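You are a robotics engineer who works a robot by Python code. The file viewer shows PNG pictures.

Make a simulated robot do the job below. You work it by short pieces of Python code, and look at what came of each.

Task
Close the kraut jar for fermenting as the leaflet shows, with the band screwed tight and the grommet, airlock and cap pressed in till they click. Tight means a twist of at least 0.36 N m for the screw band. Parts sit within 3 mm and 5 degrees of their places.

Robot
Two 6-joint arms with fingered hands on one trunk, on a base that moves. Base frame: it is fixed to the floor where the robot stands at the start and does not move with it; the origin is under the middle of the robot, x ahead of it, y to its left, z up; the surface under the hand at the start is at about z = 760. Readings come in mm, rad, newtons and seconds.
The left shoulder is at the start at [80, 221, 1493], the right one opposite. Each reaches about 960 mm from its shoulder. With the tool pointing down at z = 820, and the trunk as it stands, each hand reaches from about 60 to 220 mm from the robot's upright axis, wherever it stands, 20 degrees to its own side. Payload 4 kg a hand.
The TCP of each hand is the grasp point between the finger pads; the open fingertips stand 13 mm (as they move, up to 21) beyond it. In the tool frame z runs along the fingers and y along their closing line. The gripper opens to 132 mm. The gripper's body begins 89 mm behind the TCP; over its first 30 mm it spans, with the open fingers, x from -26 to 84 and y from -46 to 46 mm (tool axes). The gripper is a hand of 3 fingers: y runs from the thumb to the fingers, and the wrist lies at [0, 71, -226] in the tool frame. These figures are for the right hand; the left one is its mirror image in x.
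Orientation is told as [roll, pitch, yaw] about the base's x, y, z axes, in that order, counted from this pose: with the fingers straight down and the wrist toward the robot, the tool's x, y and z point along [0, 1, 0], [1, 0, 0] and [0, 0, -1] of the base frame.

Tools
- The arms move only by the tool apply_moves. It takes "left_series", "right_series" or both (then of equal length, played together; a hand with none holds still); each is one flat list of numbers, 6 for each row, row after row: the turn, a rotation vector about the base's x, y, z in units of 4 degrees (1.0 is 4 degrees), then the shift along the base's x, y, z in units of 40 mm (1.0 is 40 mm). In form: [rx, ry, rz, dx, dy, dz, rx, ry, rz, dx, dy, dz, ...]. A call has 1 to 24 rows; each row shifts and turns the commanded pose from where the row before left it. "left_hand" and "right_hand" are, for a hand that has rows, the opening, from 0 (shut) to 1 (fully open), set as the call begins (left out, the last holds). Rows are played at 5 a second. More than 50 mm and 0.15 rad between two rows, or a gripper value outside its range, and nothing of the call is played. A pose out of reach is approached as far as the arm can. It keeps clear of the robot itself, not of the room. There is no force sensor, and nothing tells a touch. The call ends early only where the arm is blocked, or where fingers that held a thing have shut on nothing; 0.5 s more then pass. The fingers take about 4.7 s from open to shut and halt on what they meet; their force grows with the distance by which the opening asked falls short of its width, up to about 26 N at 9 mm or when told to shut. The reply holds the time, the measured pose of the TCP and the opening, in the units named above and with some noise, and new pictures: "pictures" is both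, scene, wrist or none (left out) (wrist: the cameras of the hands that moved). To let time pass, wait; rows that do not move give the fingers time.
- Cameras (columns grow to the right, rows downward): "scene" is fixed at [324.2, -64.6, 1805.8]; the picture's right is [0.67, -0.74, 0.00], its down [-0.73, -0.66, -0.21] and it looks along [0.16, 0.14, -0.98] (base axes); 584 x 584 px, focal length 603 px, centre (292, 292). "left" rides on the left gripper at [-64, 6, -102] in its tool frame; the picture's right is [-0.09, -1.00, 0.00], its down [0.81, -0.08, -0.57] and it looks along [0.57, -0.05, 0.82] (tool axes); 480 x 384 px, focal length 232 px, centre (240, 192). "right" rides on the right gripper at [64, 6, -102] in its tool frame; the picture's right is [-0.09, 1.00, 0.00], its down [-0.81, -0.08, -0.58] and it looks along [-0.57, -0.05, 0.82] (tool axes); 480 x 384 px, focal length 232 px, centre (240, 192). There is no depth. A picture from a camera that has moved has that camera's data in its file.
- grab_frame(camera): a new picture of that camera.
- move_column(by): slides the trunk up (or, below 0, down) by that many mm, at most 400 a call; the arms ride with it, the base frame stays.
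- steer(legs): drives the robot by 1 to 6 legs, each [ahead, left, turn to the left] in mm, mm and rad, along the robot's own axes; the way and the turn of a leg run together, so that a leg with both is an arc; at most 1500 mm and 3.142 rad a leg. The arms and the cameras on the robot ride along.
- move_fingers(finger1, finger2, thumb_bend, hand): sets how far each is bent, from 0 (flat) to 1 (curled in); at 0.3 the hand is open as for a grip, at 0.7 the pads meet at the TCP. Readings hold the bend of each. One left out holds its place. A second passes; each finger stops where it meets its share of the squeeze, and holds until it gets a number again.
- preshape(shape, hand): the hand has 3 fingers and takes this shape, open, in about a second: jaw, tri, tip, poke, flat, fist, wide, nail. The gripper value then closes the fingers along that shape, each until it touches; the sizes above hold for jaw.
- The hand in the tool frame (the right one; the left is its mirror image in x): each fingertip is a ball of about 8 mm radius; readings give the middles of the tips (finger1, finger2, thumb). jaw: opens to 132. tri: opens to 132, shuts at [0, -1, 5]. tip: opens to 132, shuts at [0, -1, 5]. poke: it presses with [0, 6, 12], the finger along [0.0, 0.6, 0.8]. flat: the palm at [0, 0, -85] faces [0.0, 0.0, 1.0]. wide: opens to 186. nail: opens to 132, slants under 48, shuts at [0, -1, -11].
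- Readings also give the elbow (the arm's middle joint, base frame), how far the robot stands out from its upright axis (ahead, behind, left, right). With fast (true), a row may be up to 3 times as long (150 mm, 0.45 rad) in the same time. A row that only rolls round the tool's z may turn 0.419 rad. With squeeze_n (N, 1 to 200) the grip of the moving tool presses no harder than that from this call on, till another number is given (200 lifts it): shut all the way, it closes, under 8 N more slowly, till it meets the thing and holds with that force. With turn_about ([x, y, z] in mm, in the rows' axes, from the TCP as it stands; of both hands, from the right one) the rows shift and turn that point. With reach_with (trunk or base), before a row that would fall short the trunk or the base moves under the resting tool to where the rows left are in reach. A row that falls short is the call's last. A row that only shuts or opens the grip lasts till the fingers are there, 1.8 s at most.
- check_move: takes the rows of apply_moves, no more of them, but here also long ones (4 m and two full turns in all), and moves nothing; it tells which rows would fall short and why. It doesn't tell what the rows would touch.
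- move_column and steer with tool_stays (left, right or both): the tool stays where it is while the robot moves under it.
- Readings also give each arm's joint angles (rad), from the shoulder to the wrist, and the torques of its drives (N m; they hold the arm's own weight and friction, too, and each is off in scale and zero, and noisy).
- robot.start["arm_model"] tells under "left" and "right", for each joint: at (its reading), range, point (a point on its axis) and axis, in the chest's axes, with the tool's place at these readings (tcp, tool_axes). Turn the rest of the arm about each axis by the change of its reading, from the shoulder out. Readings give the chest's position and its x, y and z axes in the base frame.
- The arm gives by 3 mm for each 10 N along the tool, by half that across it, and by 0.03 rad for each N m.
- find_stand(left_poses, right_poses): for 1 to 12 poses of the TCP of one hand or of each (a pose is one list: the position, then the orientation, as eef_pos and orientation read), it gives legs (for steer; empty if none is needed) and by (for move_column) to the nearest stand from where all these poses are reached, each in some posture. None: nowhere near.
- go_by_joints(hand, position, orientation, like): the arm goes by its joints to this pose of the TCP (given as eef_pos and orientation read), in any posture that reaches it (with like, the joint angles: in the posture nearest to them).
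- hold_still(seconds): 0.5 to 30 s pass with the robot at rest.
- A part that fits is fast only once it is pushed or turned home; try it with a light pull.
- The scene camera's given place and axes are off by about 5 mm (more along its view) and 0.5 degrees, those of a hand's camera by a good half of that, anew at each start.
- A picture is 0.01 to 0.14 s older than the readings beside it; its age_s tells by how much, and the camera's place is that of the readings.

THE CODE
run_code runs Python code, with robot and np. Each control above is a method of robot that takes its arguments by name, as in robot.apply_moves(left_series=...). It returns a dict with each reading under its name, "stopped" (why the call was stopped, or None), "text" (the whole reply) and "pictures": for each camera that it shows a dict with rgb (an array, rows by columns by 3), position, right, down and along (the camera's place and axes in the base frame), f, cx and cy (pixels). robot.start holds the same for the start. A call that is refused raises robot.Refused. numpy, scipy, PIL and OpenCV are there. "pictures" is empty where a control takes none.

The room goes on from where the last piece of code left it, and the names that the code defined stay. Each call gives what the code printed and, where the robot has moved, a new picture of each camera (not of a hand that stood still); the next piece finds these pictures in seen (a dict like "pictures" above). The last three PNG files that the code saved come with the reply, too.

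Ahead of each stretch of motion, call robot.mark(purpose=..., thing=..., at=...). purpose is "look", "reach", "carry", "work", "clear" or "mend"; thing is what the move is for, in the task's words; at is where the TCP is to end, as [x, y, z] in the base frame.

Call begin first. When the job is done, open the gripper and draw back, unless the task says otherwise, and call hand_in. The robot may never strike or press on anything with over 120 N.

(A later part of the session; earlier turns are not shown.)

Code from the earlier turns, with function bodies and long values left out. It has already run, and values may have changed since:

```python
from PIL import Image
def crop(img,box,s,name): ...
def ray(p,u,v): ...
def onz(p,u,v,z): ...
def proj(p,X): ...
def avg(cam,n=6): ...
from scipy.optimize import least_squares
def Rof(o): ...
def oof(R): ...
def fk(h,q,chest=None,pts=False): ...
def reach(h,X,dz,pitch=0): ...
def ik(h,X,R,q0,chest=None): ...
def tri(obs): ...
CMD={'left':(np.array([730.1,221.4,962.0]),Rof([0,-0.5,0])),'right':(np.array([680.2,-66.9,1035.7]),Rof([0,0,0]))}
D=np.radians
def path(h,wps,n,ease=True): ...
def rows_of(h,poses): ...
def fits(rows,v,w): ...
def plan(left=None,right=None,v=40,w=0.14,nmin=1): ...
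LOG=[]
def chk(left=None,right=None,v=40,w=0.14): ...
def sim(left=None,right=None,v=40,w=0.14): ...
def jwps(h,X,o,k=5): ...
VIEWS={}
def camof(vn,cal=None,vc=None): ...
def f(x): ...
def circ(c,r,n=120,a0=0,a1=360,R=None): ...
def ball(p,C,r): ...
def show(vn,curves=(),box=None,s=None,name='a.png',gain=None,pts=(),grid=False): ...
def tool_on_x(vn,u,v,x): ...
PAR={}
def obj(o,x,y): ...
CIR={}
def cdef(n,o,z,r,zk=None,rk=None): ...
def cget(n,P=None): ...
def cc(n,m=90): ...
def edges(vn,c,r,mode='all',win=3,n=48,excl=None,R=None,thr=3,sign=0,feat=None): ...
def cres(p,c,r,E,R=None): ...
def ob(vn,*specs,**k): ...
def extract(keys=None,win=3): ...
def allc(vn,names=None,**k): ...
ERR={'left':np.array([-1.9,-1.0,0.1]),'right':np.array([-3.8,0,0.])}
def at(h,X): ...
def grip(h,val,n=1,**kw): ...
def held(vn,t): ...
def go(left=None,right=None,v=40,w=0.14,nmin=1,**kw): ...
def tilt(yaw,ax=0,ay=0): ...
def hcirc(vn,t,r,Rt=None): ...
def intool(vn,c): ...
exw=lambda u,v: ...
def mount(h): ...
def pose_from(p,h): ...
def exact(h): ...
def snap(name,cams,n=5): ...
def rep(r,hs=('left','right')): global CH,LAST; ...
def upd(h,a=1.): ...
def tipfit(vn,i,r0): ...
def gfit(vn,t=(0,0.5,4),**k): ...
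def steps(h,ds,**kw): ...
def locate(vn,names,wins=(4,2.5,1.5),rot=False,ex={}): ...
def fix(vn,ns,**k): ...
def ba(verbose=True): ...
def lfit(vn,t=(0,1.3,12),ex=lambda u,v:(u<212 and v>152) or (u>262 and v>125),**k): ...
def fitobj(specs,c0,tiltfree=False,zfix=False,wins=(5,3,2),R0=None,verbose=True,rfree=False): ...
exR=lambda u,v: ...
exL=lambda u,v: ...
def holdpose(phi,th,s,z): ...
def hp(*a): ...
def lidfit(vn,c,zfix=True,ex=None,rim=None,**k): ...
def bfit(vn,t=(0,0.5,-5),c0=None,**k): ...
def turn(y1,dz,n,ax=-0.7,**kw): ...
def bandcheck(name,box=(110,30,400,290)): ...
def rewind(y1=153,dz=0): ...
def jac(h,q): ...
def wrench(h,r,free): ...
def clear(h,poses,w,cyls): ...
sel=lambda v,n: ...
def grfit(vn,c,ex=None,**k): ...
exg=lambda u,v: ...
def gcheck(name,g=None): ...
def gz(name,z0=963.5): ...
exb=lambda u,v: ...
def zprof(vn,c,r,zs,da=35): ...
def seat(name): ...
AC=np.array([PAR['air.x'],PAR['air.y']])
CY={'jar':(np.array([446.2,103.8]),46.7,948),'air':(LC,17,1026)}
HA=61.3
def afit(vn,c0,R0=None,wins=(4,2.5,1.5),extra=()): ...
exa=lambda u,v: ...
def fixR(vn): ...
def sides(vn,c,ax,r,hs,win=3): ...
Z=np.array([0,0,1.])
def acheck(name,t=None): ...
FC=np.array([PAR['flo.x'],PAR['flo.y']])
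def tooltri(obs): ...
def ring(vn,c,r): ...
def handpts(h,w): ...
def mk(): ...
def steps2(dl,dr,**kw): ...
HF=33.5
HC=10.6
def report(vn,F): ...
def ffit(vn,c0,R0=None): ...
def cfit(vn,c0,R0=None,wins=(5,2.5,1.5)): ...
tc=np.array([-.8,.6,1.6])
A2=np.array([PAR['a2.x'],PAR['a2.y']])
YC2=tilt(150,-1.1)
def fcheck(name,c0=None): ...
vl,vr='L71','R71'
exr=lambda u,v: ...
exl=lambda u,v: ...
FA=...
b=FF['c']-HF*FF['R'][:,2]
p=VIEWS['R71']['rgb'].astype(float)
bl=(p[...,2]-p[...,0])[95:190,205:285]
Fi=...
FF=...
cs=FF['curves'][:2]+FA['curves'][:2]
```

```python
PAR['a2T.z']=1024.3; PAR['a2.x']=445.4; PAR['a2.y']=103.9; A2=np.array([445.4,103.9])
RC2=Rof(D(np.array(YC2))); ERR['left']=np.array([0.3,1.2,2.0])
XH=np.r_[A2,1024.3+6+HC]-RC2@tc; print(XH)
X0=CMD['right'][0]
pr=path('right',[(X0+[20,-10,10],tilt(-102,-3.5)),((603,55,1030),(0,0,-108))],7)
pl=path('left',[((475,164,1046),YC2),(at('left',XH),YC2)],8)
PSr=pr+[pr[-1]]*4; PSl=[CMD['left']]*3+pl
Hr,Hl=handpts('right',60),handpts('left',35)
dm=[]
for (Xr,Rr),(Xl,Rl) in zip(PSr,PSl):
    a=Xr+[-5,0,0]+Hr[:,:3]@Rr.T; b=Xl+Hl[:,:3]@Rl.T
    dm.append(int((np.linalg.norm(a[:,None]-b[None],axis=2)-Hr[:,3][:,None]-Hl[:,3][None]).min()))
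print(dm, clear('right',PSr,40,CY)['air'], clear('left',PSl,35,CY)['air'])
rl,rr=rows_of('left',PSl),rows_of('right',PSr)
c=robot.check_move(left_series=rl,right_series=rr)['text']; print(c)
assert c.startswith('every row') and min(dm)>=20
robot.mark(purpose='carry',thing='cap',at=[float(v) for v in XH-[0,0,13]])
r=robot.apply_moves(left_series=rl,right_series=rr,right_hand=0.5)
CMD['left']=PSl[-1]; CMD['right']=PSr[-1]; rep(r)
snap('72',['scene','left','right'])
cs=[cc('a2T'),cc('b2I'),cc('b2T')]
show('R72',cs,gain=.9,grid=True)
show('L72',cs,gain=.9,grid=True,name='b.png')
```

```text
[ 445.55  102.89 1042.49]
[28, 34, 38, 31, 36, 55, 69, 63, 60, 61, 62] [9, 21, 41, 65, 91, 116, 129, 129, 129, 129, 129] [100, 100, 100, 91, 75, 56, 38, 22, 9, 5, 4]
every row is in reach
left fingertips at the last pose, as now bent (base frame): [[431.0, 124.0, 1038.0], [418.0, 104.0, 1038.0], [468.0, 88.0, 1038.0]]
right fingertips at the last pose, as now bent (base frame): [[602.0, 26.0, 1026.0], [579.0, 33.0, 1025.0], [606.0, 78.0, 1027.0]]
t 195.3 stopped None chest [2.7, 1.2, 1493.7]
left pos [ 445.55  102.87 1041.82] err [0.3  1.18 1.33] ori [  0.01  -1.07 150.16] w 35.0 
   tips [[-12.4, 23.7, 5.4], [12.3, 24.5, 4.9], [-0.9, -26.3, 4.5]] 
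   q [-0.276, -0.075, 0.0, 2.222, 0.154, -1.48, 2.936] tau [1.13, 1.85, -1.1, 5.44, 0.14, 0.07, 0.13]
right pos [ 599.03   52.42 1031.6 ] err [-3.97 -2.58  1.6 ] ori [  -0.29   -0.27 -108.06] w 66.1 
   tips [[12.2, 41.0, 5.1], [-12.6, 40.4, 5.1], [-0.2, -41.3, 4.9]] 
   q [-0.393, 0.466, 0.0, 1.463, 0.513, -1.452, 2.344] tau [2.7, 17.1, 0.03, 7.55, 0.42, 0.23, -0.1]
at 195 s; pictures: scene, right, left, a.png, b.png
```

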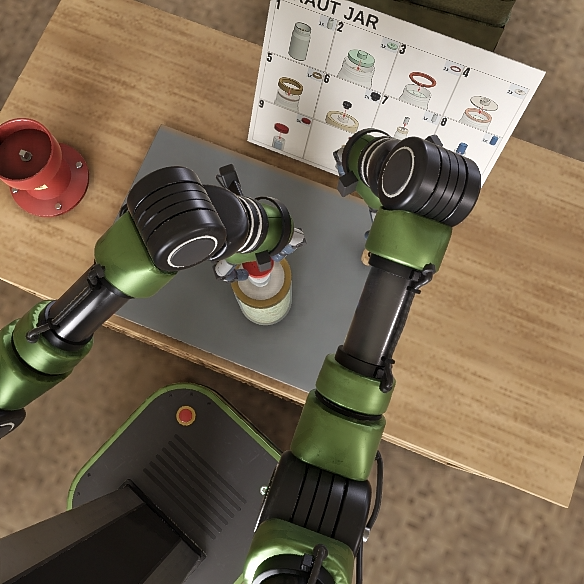

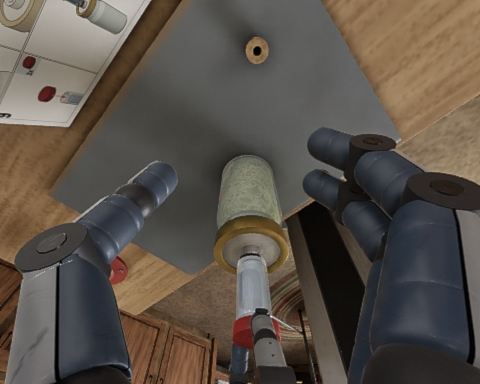

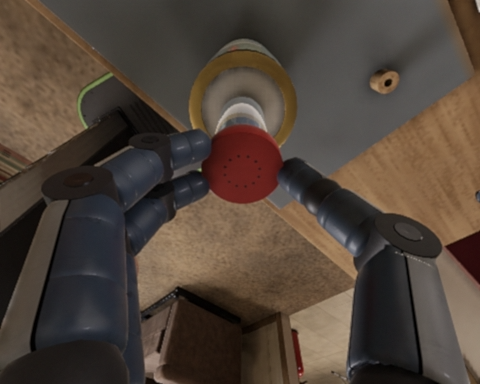

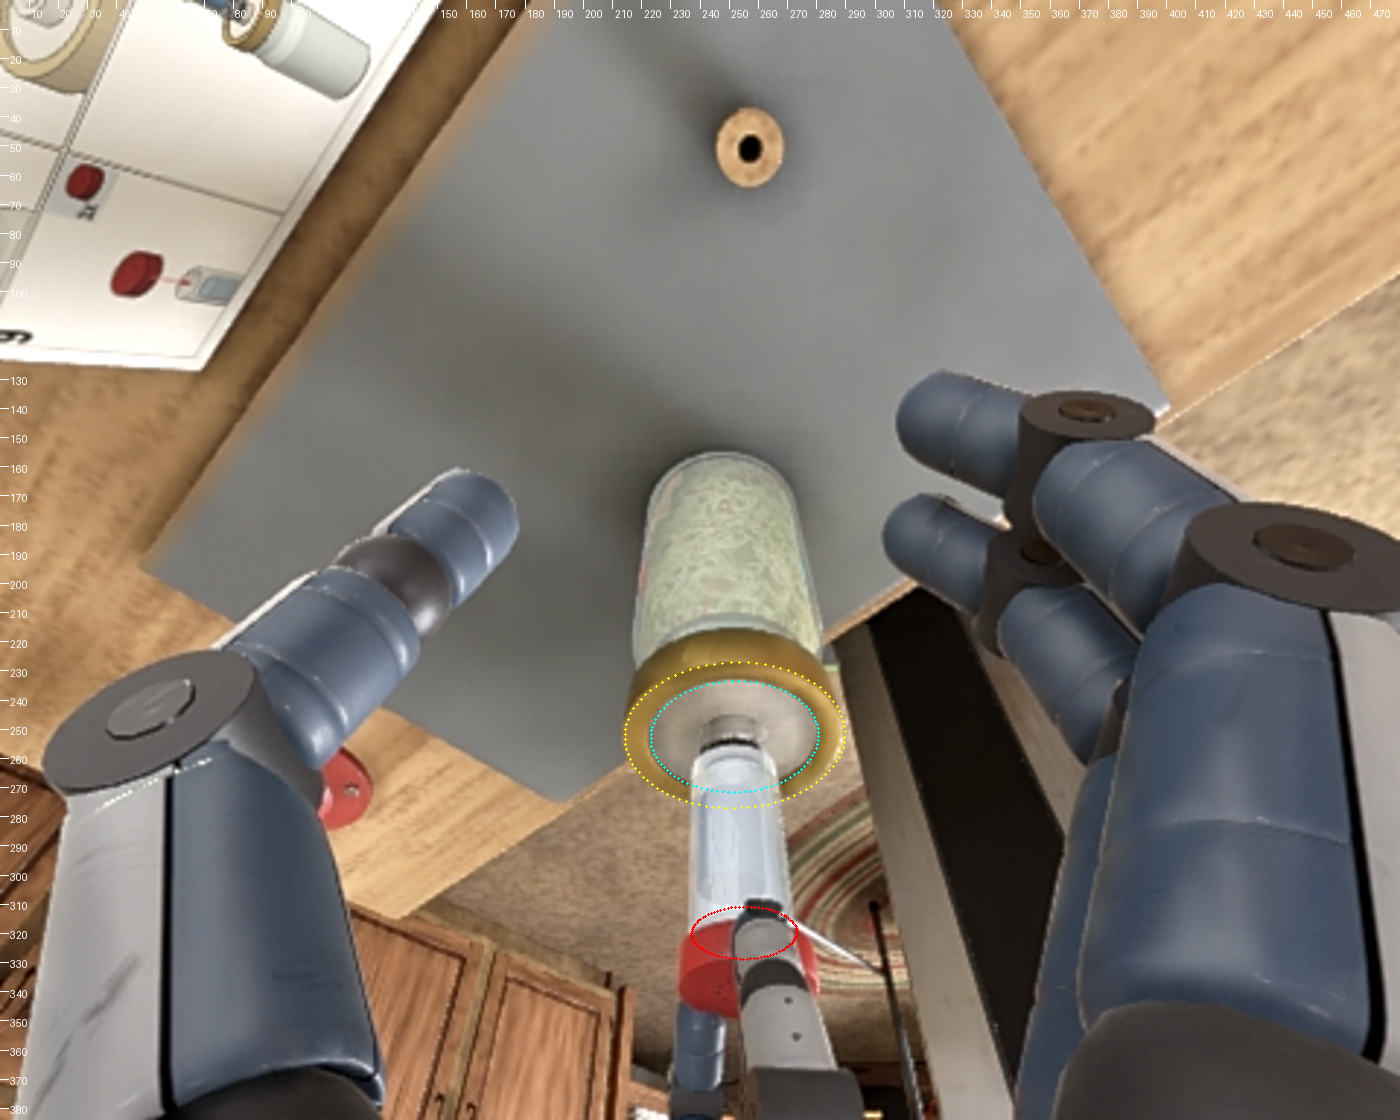

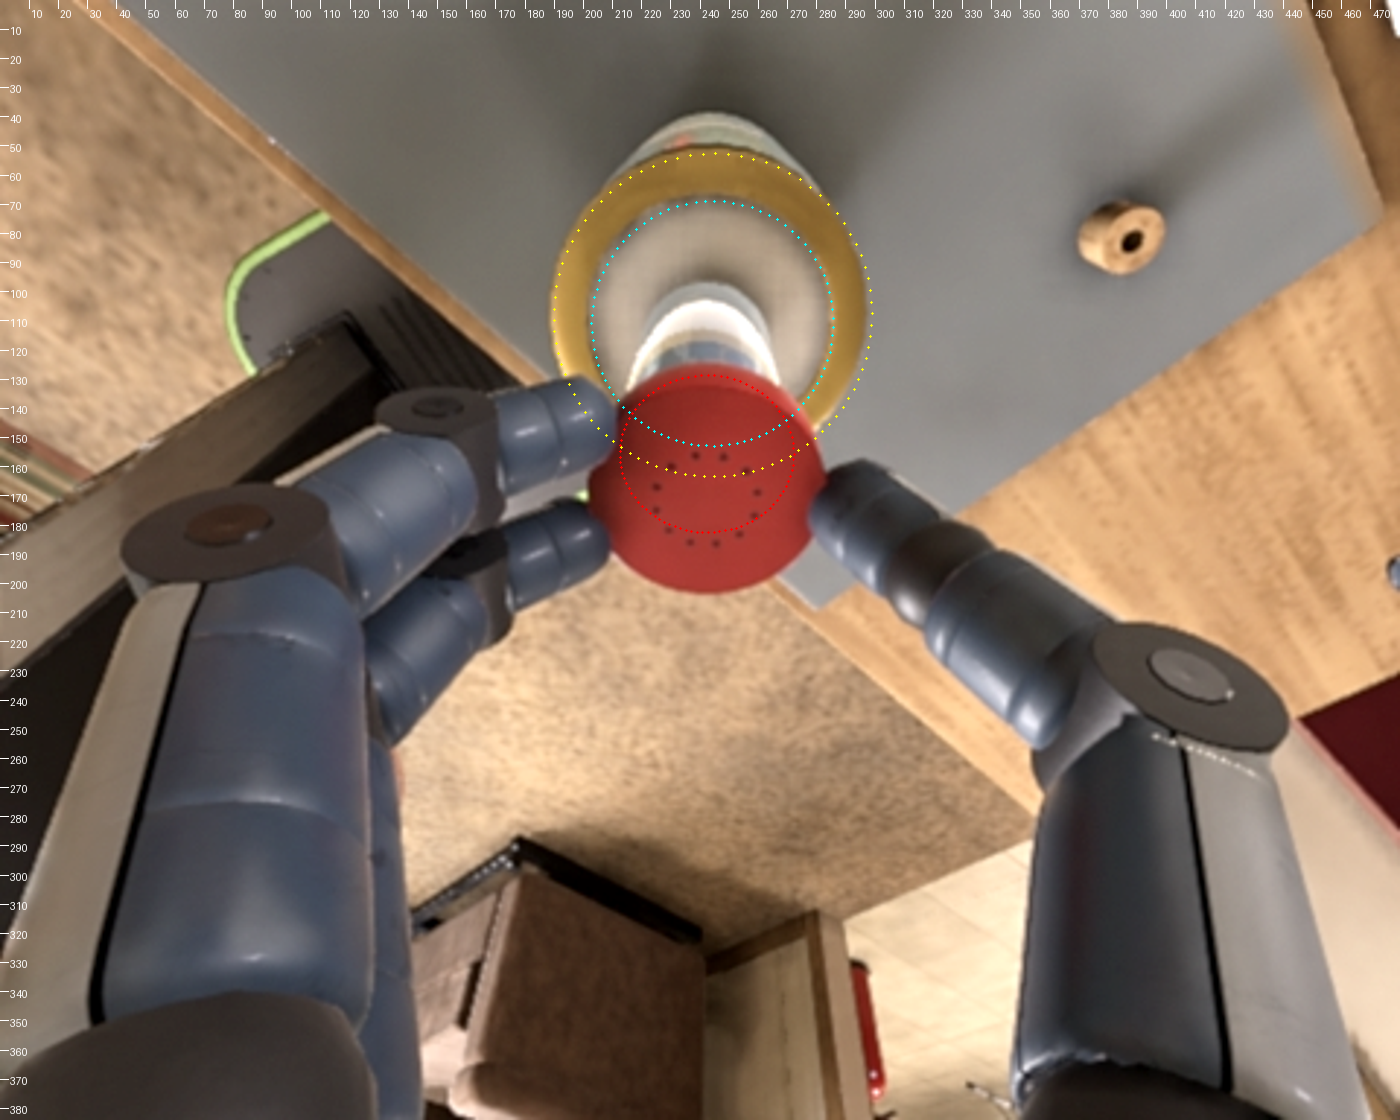

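```python
PAR['a2B.z']=963.0; PAR['a2b.x']=445.25; PAR['a2b.y']=104.1
CIR['a2B']=('a2b.x','a2b.y','a2B.z','airT.r')
def fixes(name):
    vl,vr='L'+name,'R'+name
    exl=lambda u,v:(208<u<276 and v>120) or (v>124 and u<240) or v>150
    fix(vl,['b2I','b2T:far','a2B:near'],ex={'b2I':exl,'b2T':exl})
    exr=lambda u,v:(234<u<270 and v>252)
    fix(vr,['b2I','b2T:far','a2B:near'],ex={'b2I':lambda u,v:v>255,'b2T':exr})
    return vl,vr
def ccheck(name,c0=None):
    vl,vr=fixes(name)
    c0=held(vl,tc) if c0 is None else c0
    exf=lambda u,v:(u<214 and (134<v<162 or 171<v<194)) or (u>272 and 160<v<189)
    ext=lambda u,v:250<u<279
    F=fitobj([(vl,0,21.19,'all',dict(n=90,thr=2,excl=exf)),(vl,-HC,21.19,'near',dict(n=90,thr=1,win=3,excl=exf)),(vr,-HC,21.19,'near',dict(n=90,thr=1,win=2.5,excl=ext)),(vr,0,21.19,'far',dict(n=90,thr=1,win=2.5,excl=lambda u,v:252<u<279))],c0,tiltfree=True,wins=(4,2.5,1.5)); report(vl,F)
    b=F['c']-HC*F['R'][:,2]; print('bottom',b,'off',b[:2]-A2)
    s,lat=sides(vr,np.r_[A2,0],Z,17,[980,990,1000,1010,1015],1.8); print('air R',s.T,lat)
    print('cap R',sides(vr,np.r_[A2,0],Z,21.2,b[2]+np.array([3,6,9]),2.5)[0].T)
    s,lat=sides(vl,np.r_[A2,0],Z,17,[966,970,975,980,985],1.8); print('air L',s.T,lat)
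    cs=F['curves'][1::-1]+[cc('a2T'),cc('a2B'),cc('b2I'),cc('b2T')]
    show(vl,cs,box=(180,60,310,215),gain=1.0,grid=True)
    show(vr,cs,box=(210,240,300,360),gain=1.2,grid=True,name='b.png')
    return F
FCp=ccheck('72')
print('float R',sides('R72',np.r_[A2+[1,2.2],0],Z,11.4,[980,985,990,995,1000,1005],1.5)[0].T)
show('R69',[],box=(0,65,70,160),gain=.8,name='c.png',grid=True)
```

```text
L72 true pos [ 445.86  101.27 1043.19] true err [ 0.62 -0.42  2.7 ] shift [ 0.31 -1.6   1.37]
R72 true pos [ 598.93   51.27 1032.68] true err [-4.07 -3.73  2.68] shift [-0.1  -1.16  1.08]
fit [ 445.65  102.2  1041.22    1.17   -1.06   -0.  ] [(57, -0.01, 0.49), (24, -0.79, 0.34), (14, -0.48, 0.13), (23, -0.16, 0.45)]
L72 top in tool [-0.7   0.61  1.99] axis base deg [-1.06 -1.17] axis tool deg [1.55 1.41]
bottom [ 445.84  102.41 1030.62] off [ 0.44 -1.49]
air R [[ 980.    990.   1000.   1010.   1015.  ]
 [   0.25    0.33    0.1     0.15    0.25]
 [  16.9    17.13   17.35   17.25   17.35]] [-0.35 -0.94  0.  ]
cap R [[1033.62 1036.62 1039.62]
 [   1.25   -0.18    1.25]
 [  20.6    19.23   20.6 ]]
air L [[966.   970.   975.   980.   985.  ]
 [  0.    -0.13   0.    -0.05  -0.85]
 [ 17.2   17.58  17.7   17.95  17.2 ]] [ 0.89 -0.45  0.  ]
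float R [[ 980.    985.    990.    995.   1000.   1005.  ]
 [   0.23   -0.03    0.03    0.33    0.1    -0.13]
 [  11.28   11.68   11.38   11.43   11.55   11.53]]
at 195 s; pictures: a.png, b.png, c.png
```

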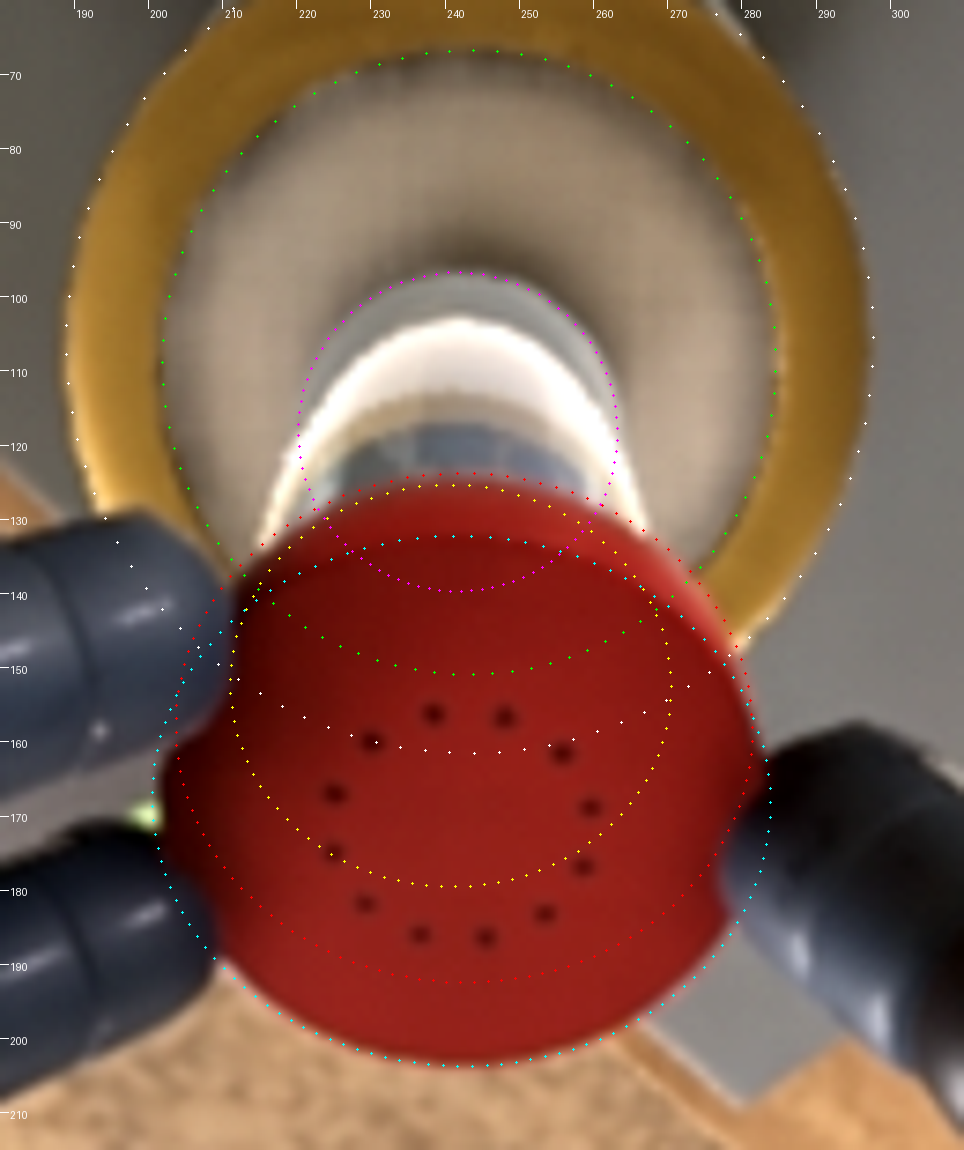

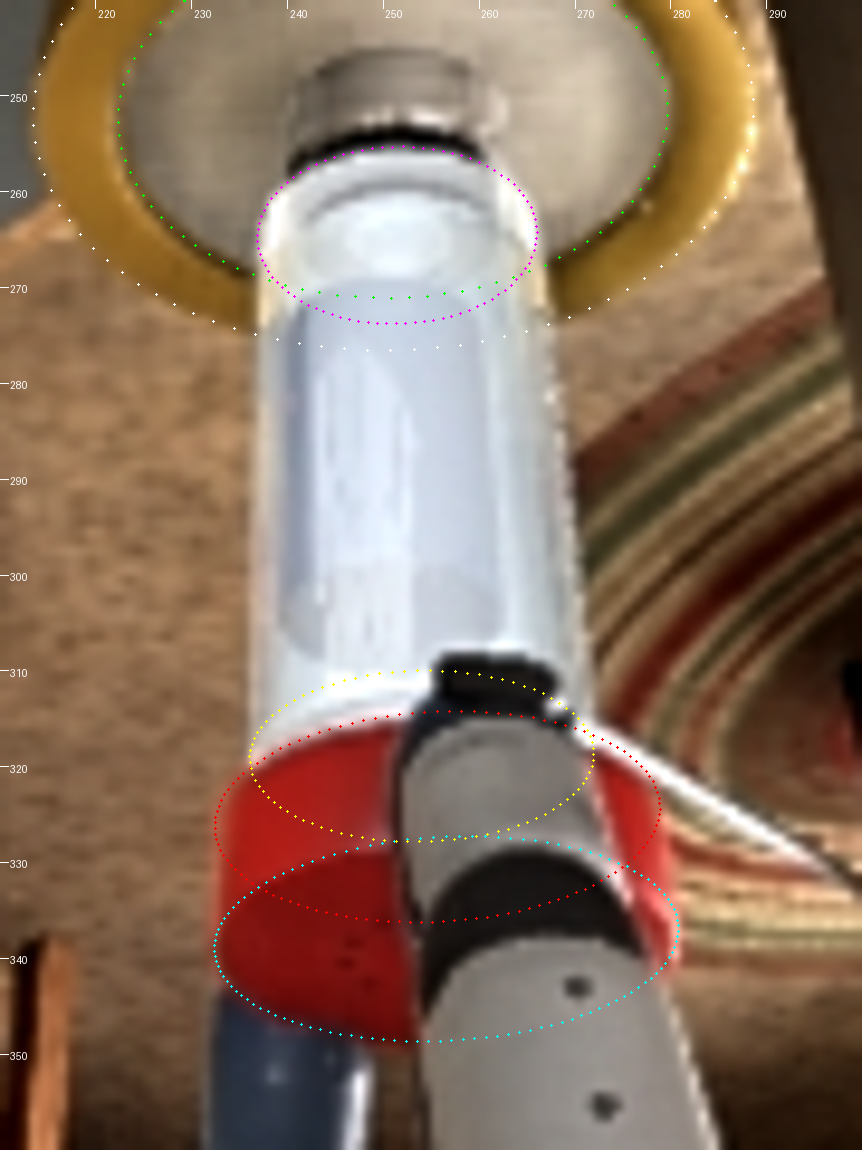

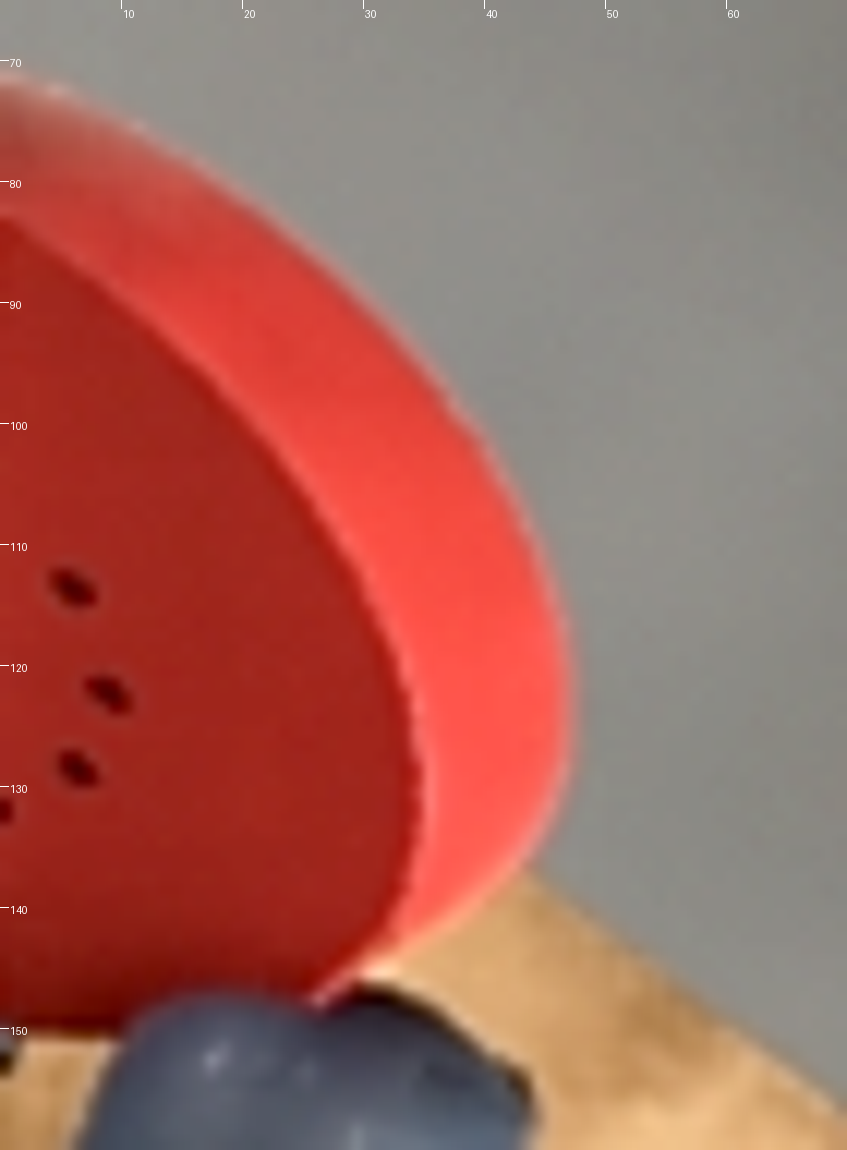

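```python
r=steps('left',[(-.5,1.2,-2.5),(0,0,-2.3)])
snap('73',['left','right'])
FCp=ccheck('73')
```

```text
t 196.1 stopped None chest [2.8, 1.2, 1493.7]
left pos [ 445.47  102.82 1037.06] err [ 0.72 -0.07  1.37] ori [  0.13  -0.97 150.12] w 35.0 
   tips [[-12.4, 23.7, 5.4], [12.3, 24.5, 4.9], [-0.9, -26.3, 4.5]] 
   q [-0.272, -0.082, 0.0, 2.213, 0.157, -1.466, 2.93] tau [1.08, 1.18, -0.43, 5.37, 0.13, -0.06, 0.09]
L73 true pos [ 445.73  102.06 1038.23] true err [ 0.98 -0.83  2.54] shift [ 0.26 -0.76  1.17]
R73 true pos [ 598.82   51.27 1032.45] true err [-4.18 -3.73  2.45] shift [-0.19 -1.16  1.04]
fit [ 445.52  103.09 1036.43    1.1    -1.25   -0.  ] [(57, -0.06, 0.48), (23, -0.88, 0.26), (15, -0.45, 0.12), (21, -0.12, 0.47)]
L73 top in tool [-0.79  0.67  1.81] axis base deg [-1.25 -1.09] axis tool deg [1.7  1.51]
bottom [ 445.75  103.29 1025.84] off [ 0.35 -0.61]
air R [[ 980.    990.   1000.   1010.   1015.  ]
 [   0.35    0.3     0.13    0.2     0.15]
 [  16.95   17.15   17.33   17.25   17.2 ]] [-0.35 -0.94  0.  ]
cap R [[1028.84 1031.84 1034.84]
 [   0.75    1.      0.25]
 [  20.55   21.25   20.55]]
air L [[966.   970.   975.   980.   985.  ]
 [ -0.05   0.05   0.03  -0.85   0.83]
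 [ 16.7   17.2   17.58  17.    17.08]] [ 0.9  -0.44  0.  ]
at 196 s; pictures: scene, left, a.png, b.png
```

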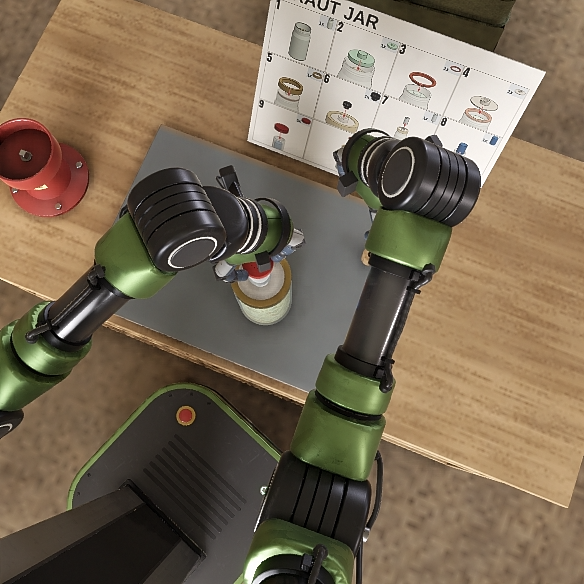

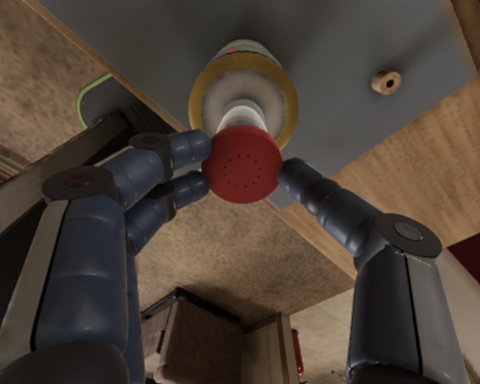

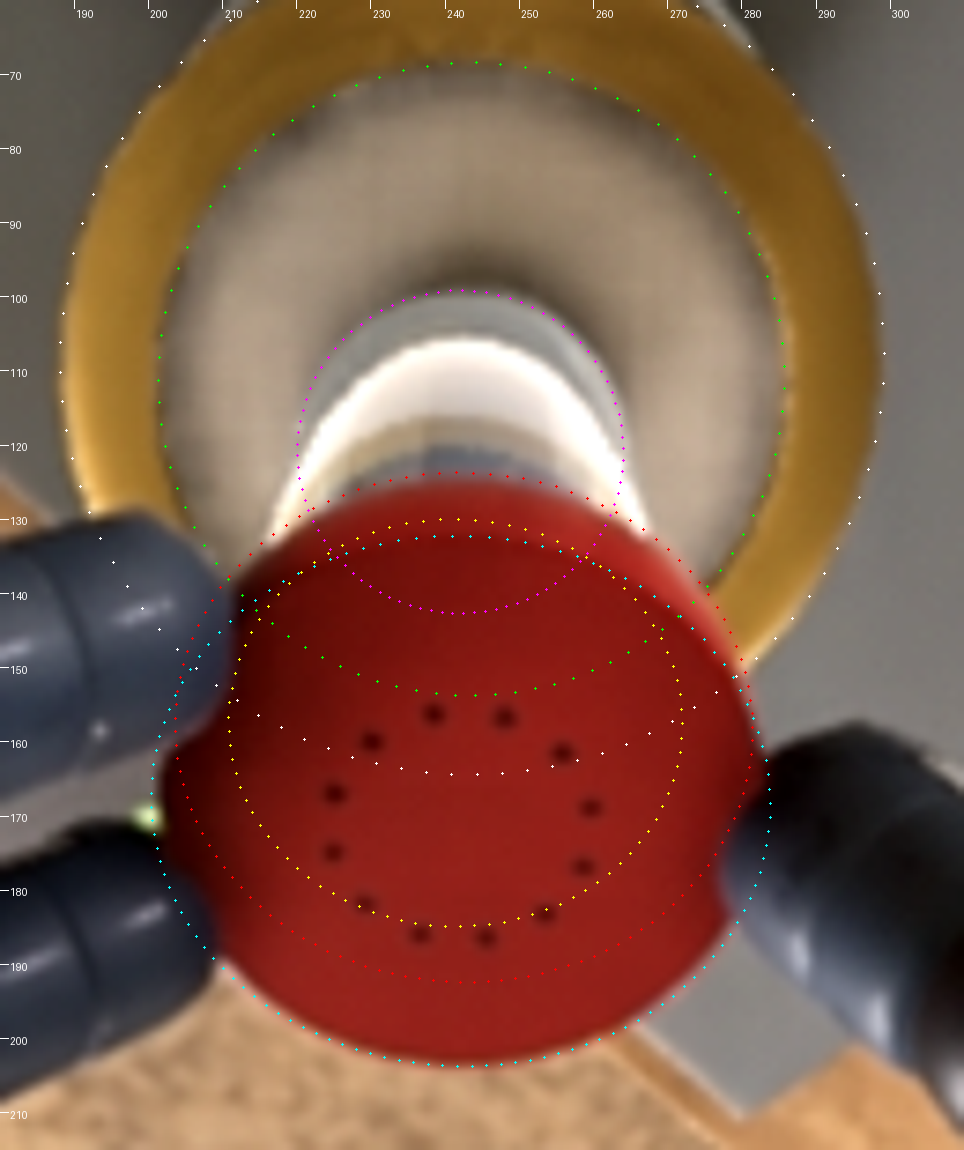

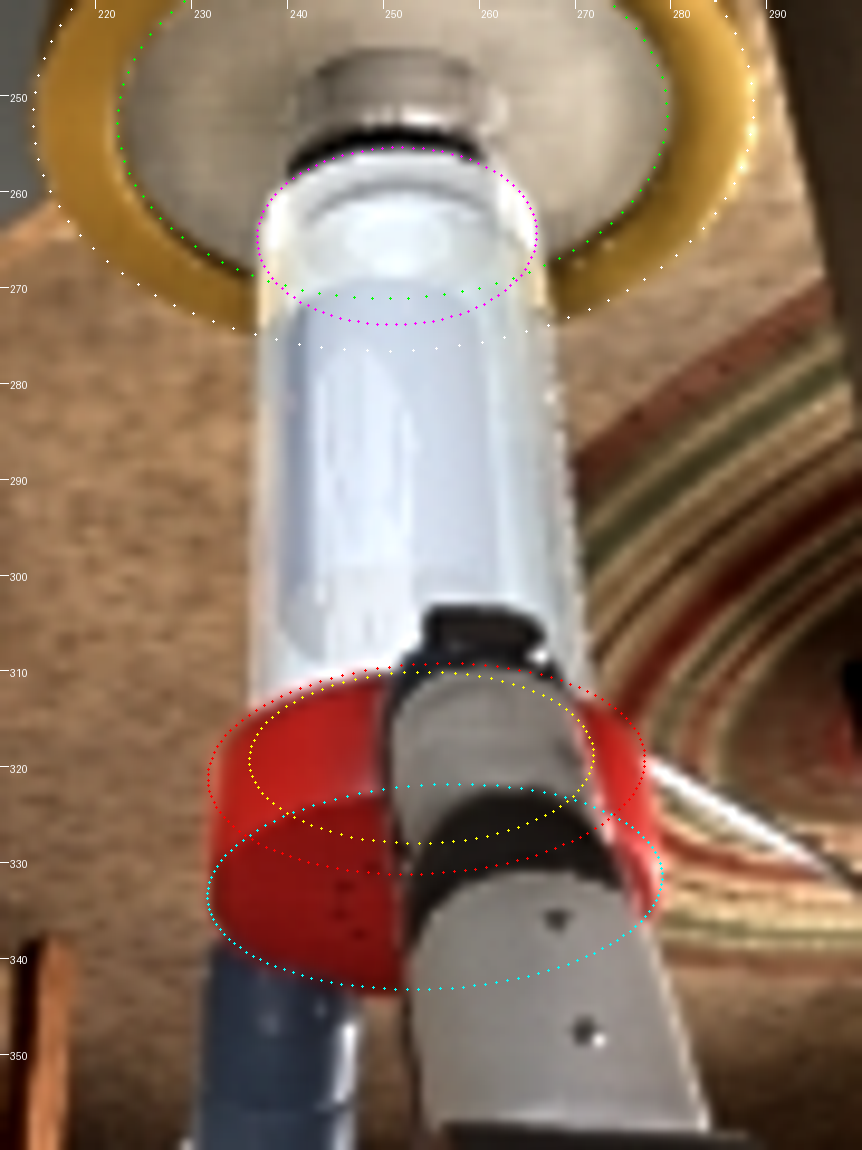

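```python
FREE=np.mean([LOG[-1]['left_joint torques'],LOG[-2]['left_joint torques']],0)
r=steps('left',[(-.3,.5,-1.5),(0,0,-2),(0,0,-2),(0,0,-2)])
print(wrench('left',r,FREE))
snap('74',['left','right'])
FCp=ccheck('74')
```

```text
t 197.3 stopped None chest [2.6, 1.6, 1493.7]
left pos [ 445.52  102.25 1031.3 ] err [ 1.07 -1.14  3.11] ori [  0.08  -1.02 150.1 ] w 34.7 
   tips [[-12.4, 23.7, 5.4], [11.7, 24.9, 4.5], [0.2, -26.8, 4.0]] 
   q [-0.274, -0.091, 0.0, 2.203, 0.157, -1.445, 2.927] tau [0.26, 0.66, -0.9, 5.04, 0.17, 0.15, 0.14]
[-1.97 -2.3  -2.2   0.36 -0.7   0.22]
L74 true pos [ 445.26  102.05 1031.89] true err [ 0.82 -1.34  3.7 ] shift [-0.26 -0.2   0.59]
R74 true pos [ 598.82   51.56 1032.57] true err [-4.18 -3.44  2.57] shift [-0.1  -1.14  1.07]
fit [ 445.71  102.63 1030.02    2.05    0.36   -0.  ] [(57, -0.05, 0.59), (25, -0.45, 0.38), (15, -0.56, 0.19), (20, 0.09, 0.33)]
L74 top in tool [-0.73 -0.13  1.87] axis base deg [ 0.36 -2.05] axis tool deg [ 1.68 -0.31]
bottom [ 445.64  103.01 1019.42] off [ 0.24 -0.89]
air R [[ 980.    990.   1000.   1010.   1015.  ]
 [   0.18    0.3     0.33    0.28   -0.73]
 [  17.03   17.     17.03   17.18   17.48]] [-0.35 -0.94  0.  ]
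cap R [[1022.42 1025.42 1028.42]
 [   1.3     0.9     0.18]
 [  21.2    20.85   20.68]]
air L [[966.   970.   975.   980.   985.  ]
 [  0.3    0.23  -0.55   1.     0.03]
 [ 16.85  17.18  16.75  17.    18.23]] [ 0.9  -0.43  0.  ]
at 197 s; pictures: scene, left, a.png, b.png
```

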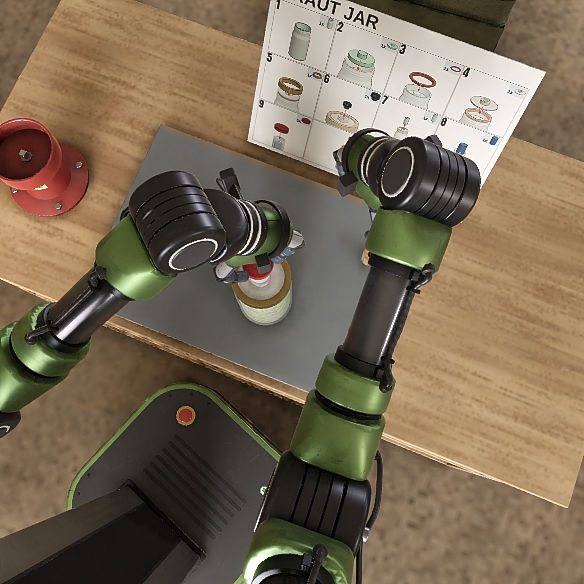

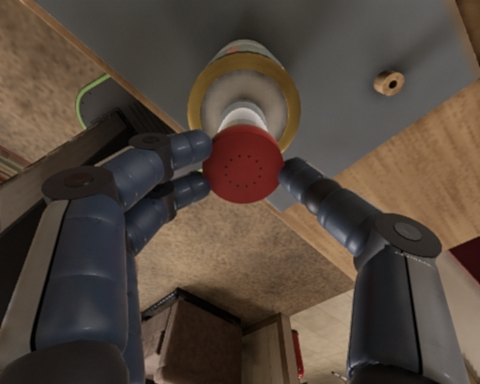

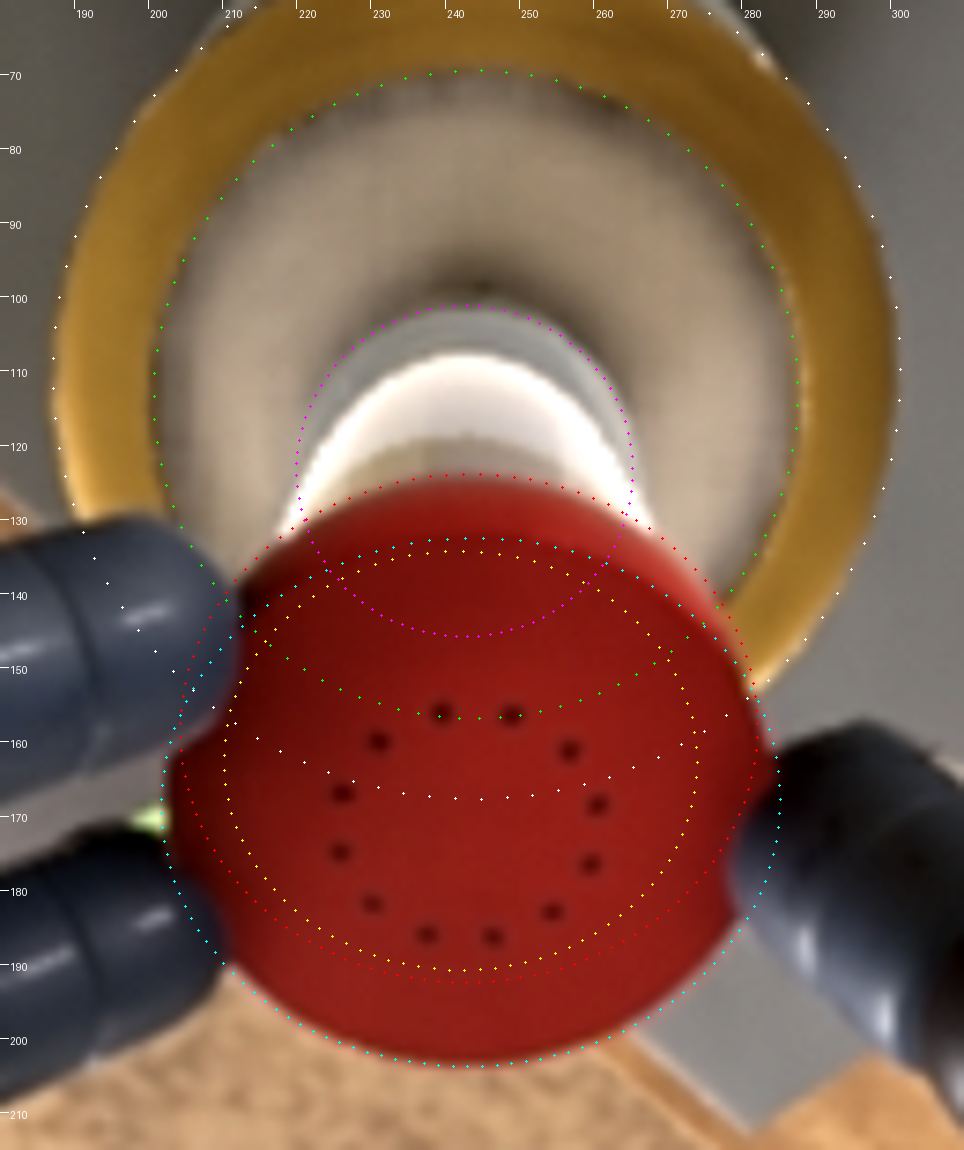

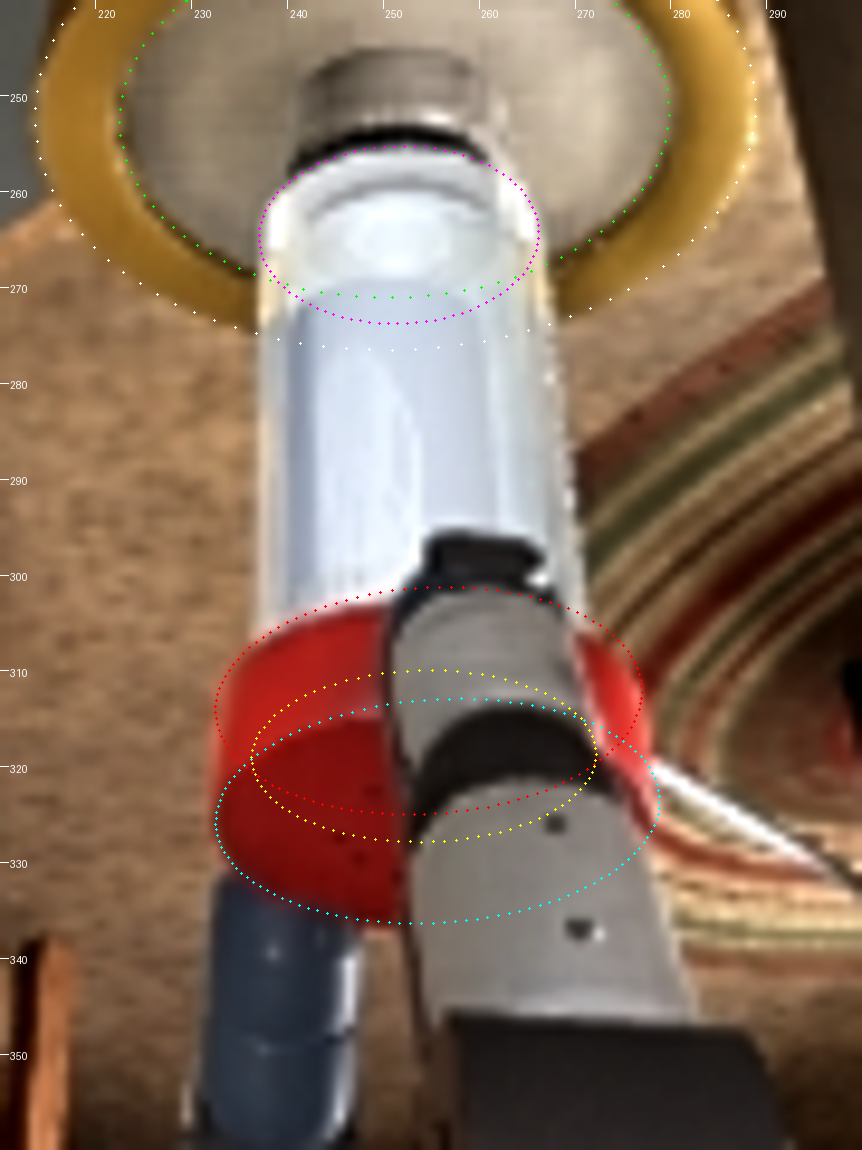

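```python
robot.mark(purpose='work',thing='cap',at=[445.3,103,1029])
r=steps('left',[(0,.6,-.5),(0,.2,-1.5),(0,0,-2),(0,0,-2),(0,0,-2)],left_hand=0.0,squeeze_n=18)
print(wrench('left',r,FREE))
snap('75',['left','right'])
FCp=ccheck('75',c0=np.r_[A2,1028])
```

```text
t 198.5 stopped None chest [2.5, 0.1, 1492.7]
left pos [ 445.16  102.16 1028.5 ] err [ 0.71 -2.03  8.31] ori [ -0.03  -0.74 150.11] w 34.3 
   tips [[-12.6, 23.7, 4.0], [11.7, 24.9, 4.5], [0.4, -25.0, 4.2]] 
   q [-0.272, -0.096, 0.0, 2.194, 0.159, -1.429, 2.925] tau [0.95, -2.26, -0.15, 1.86, 0.02, -0.24, -0.03]
[ -0.57  -0.07 -10.81  -0.12  -0.61  -0.06]
L75 true pos [ 445.53  101.73 1029.15] true err [ 1.08 -2.46  8.96] shift [ 0.37 -0.43  0.65]
R75 true pos [ 598.29   51.72 1033.55] true err [-4.71 -3.28  3.55] shift [1.5  0.26 2.18]
fit [ 445.27  102.77 1029.08    1.64   -1.49   -0.  ] [(57, -0.09, 0.54), (24, -0.55, 0.31), (15, -0.39, 0.16), (18, 0.12, 0.45)]
L75 top in tool [-0.77  0.74  0.08] axis base deg [-1.49 -1.64] axis tool deg [2.13 1.2 ]
bottom [ 445.55  103.07 1018.49] off [ 0.15 -0.83]
air R [[ 980.    990.   1000.   1010.   1015.  ]
 [   0.23    0.4     0.18    0.18   -0.7 ]
 [  16.88   17.     17.33   17.33   17.7 ]] [-0.34 -0.94  0.  ]
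cap R [[1021.49 1024.49 1027.49]
 [   1.23    1.03    0.35]
 [  21.23   21.48   20.8 ]]
air L [[966.   970.   975.   980.   985.  ]
 [  0.15   0.25   0.1    0.35  -0.05]
 [ 16.8   17.15  15.8   17.65  18.3 ]] [ 0.9  -0.43  0.  ]
at 199 s; pictures: scene, left, a.png, b.png
```

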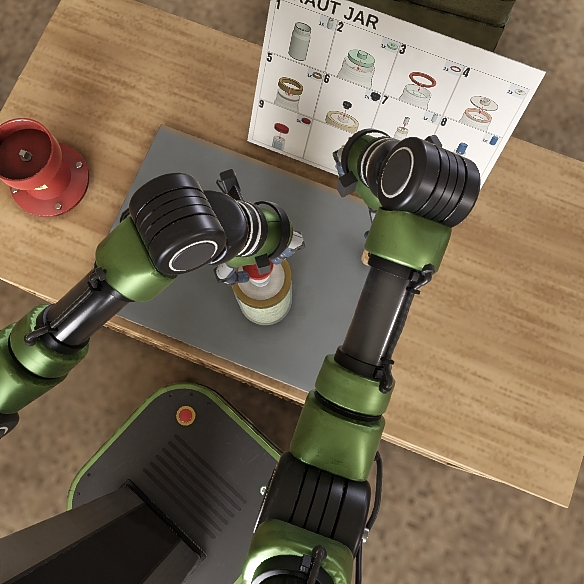

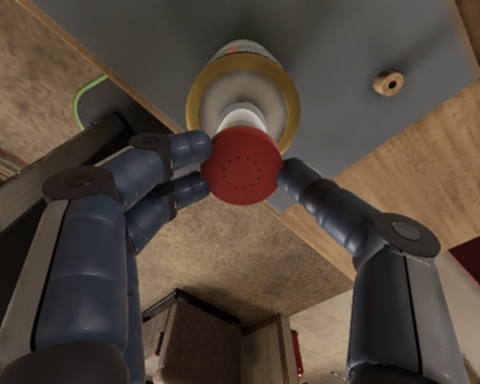

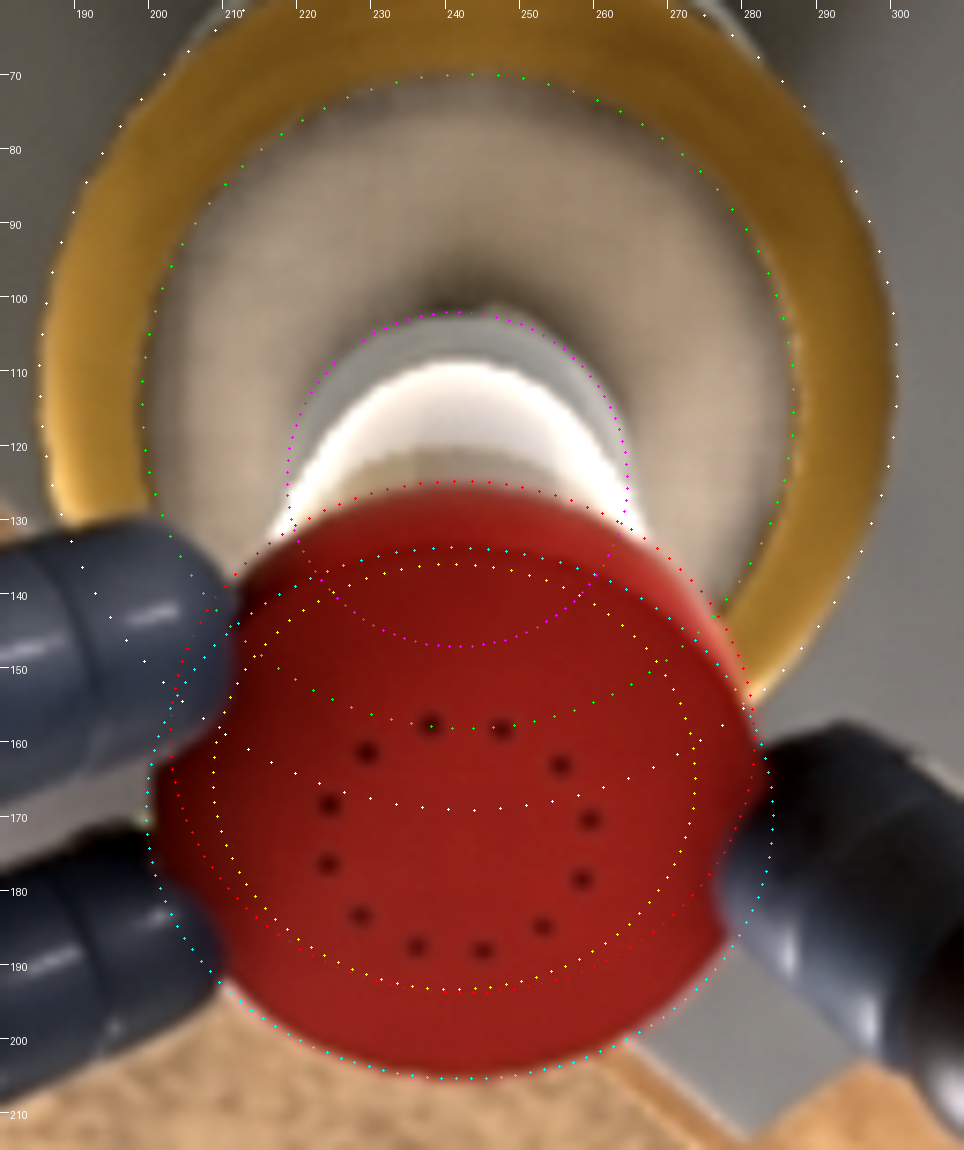

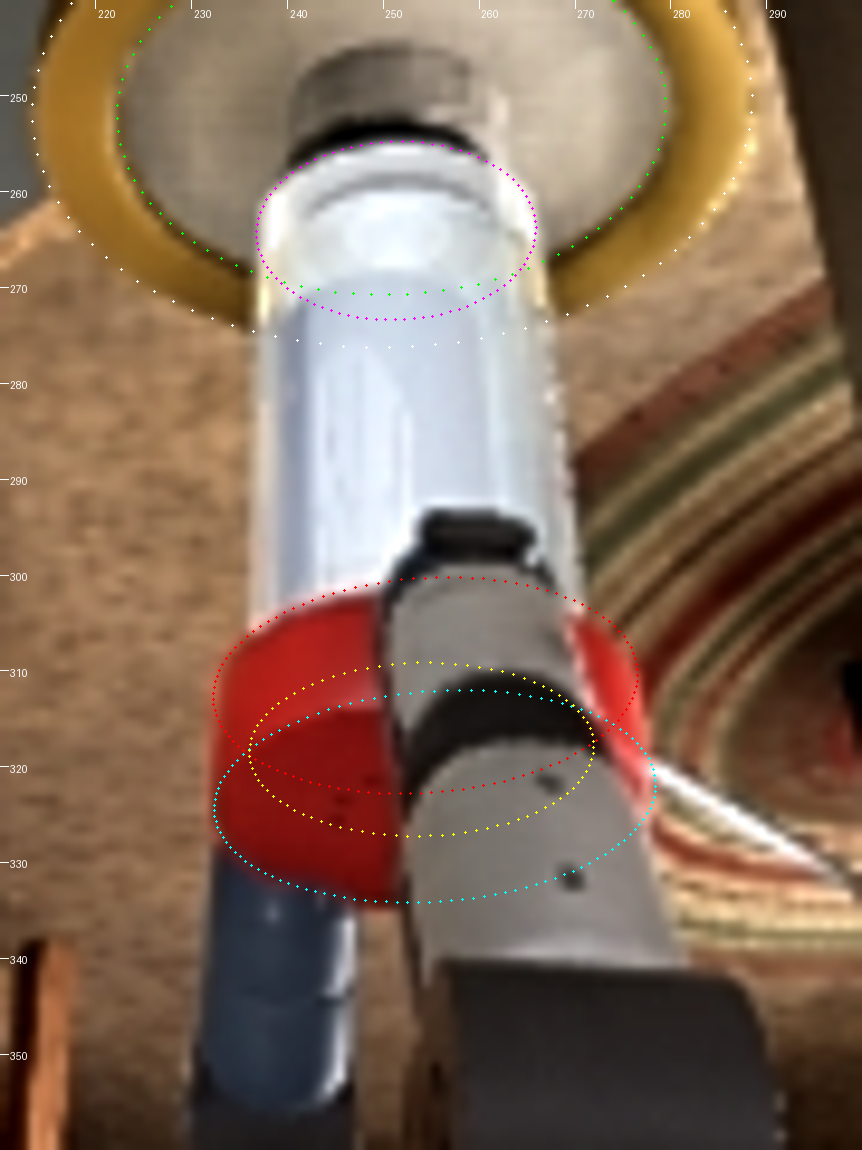

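```python
r=steps('left',[(0,.5,-1.5),(0,.4,-1.7),(0,.3,-1.7)],left_hand=0.0,squeeze_n=24)
print(wrench('left',r,FREE))
snap('76',['left','right'])
FCp=ccheck('76',c0=np.r_[A2,1028])
```

```text
t 199.5 stopped None chest [1.2, 0.8, 1492.0]
left pos [ 445.71  102.93 1026.1 ] err [ 1.26 -2.46 10.81] ori [ -0.14  -0.52 150.12] w 35.4 
   tips [[-12.1, 23.0, 3.7], [12.4, 22.9, 4.3], [-0.7, -24.9, 2.8]] 
   q [-0.267, -0.099, 0.0, 2.189, 0.162, -1.419, 2.918] tau [1.76, -5.96, -1.21, -0.39, -0.45, -0.97, -0.05]
[ -3.74   2.89 -17.27  -0.39  -1.13   0.05]
L76 true pos [ 445.49  102.55 1026.86] true err [ 1.04 -2.84 11.57] shift [-0.22 -0.38  0.76]
R76 true pos [ 598.41   50.71 1033.15] true err [-4.59 -4.29  3.15] shift [ 1.39 -1.53  1.83]
fit [ 445.23  103.45 1028.17    1.78   -1.08   -0.  ] [(59, -0.06, 0.61), (23, -0.59, 0.31), (16, -0.32, 0.43), (20, 0.11, 0.42)]
L76 top in tool [-0.65  0.68 -1.31] axis base deg [-1.08 -1.78] axis tool deg [1.94 0.57]
bottom [ 445.43  103.78 1017.58] off [ 0.03 -0.12]
air R [[ 980.    990.   1000.   1010.   1015.  ]
 [   0.28    0.2     0.25    0.9    -0.9 ]
 [  17.23   17.     17.     16.5    17.3 ]] [-0.35 -0.94  0.  ]
cap R [[1020.58 1023.58 1026.58]
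 [   0.5     1.13    0.15]
 [  21.25   21.93   20.9 ]]
air L [[966.   970.   975.   980.   985.  ]
 [ -0.08   0.03   0.1   -0.03  -0.08]
 [ 16.63  17.18  16.25  18.23  18.38]] [ 0.91 -0.42  0.  ]
at 200 s; pictures: scene, a.png, b.png
```

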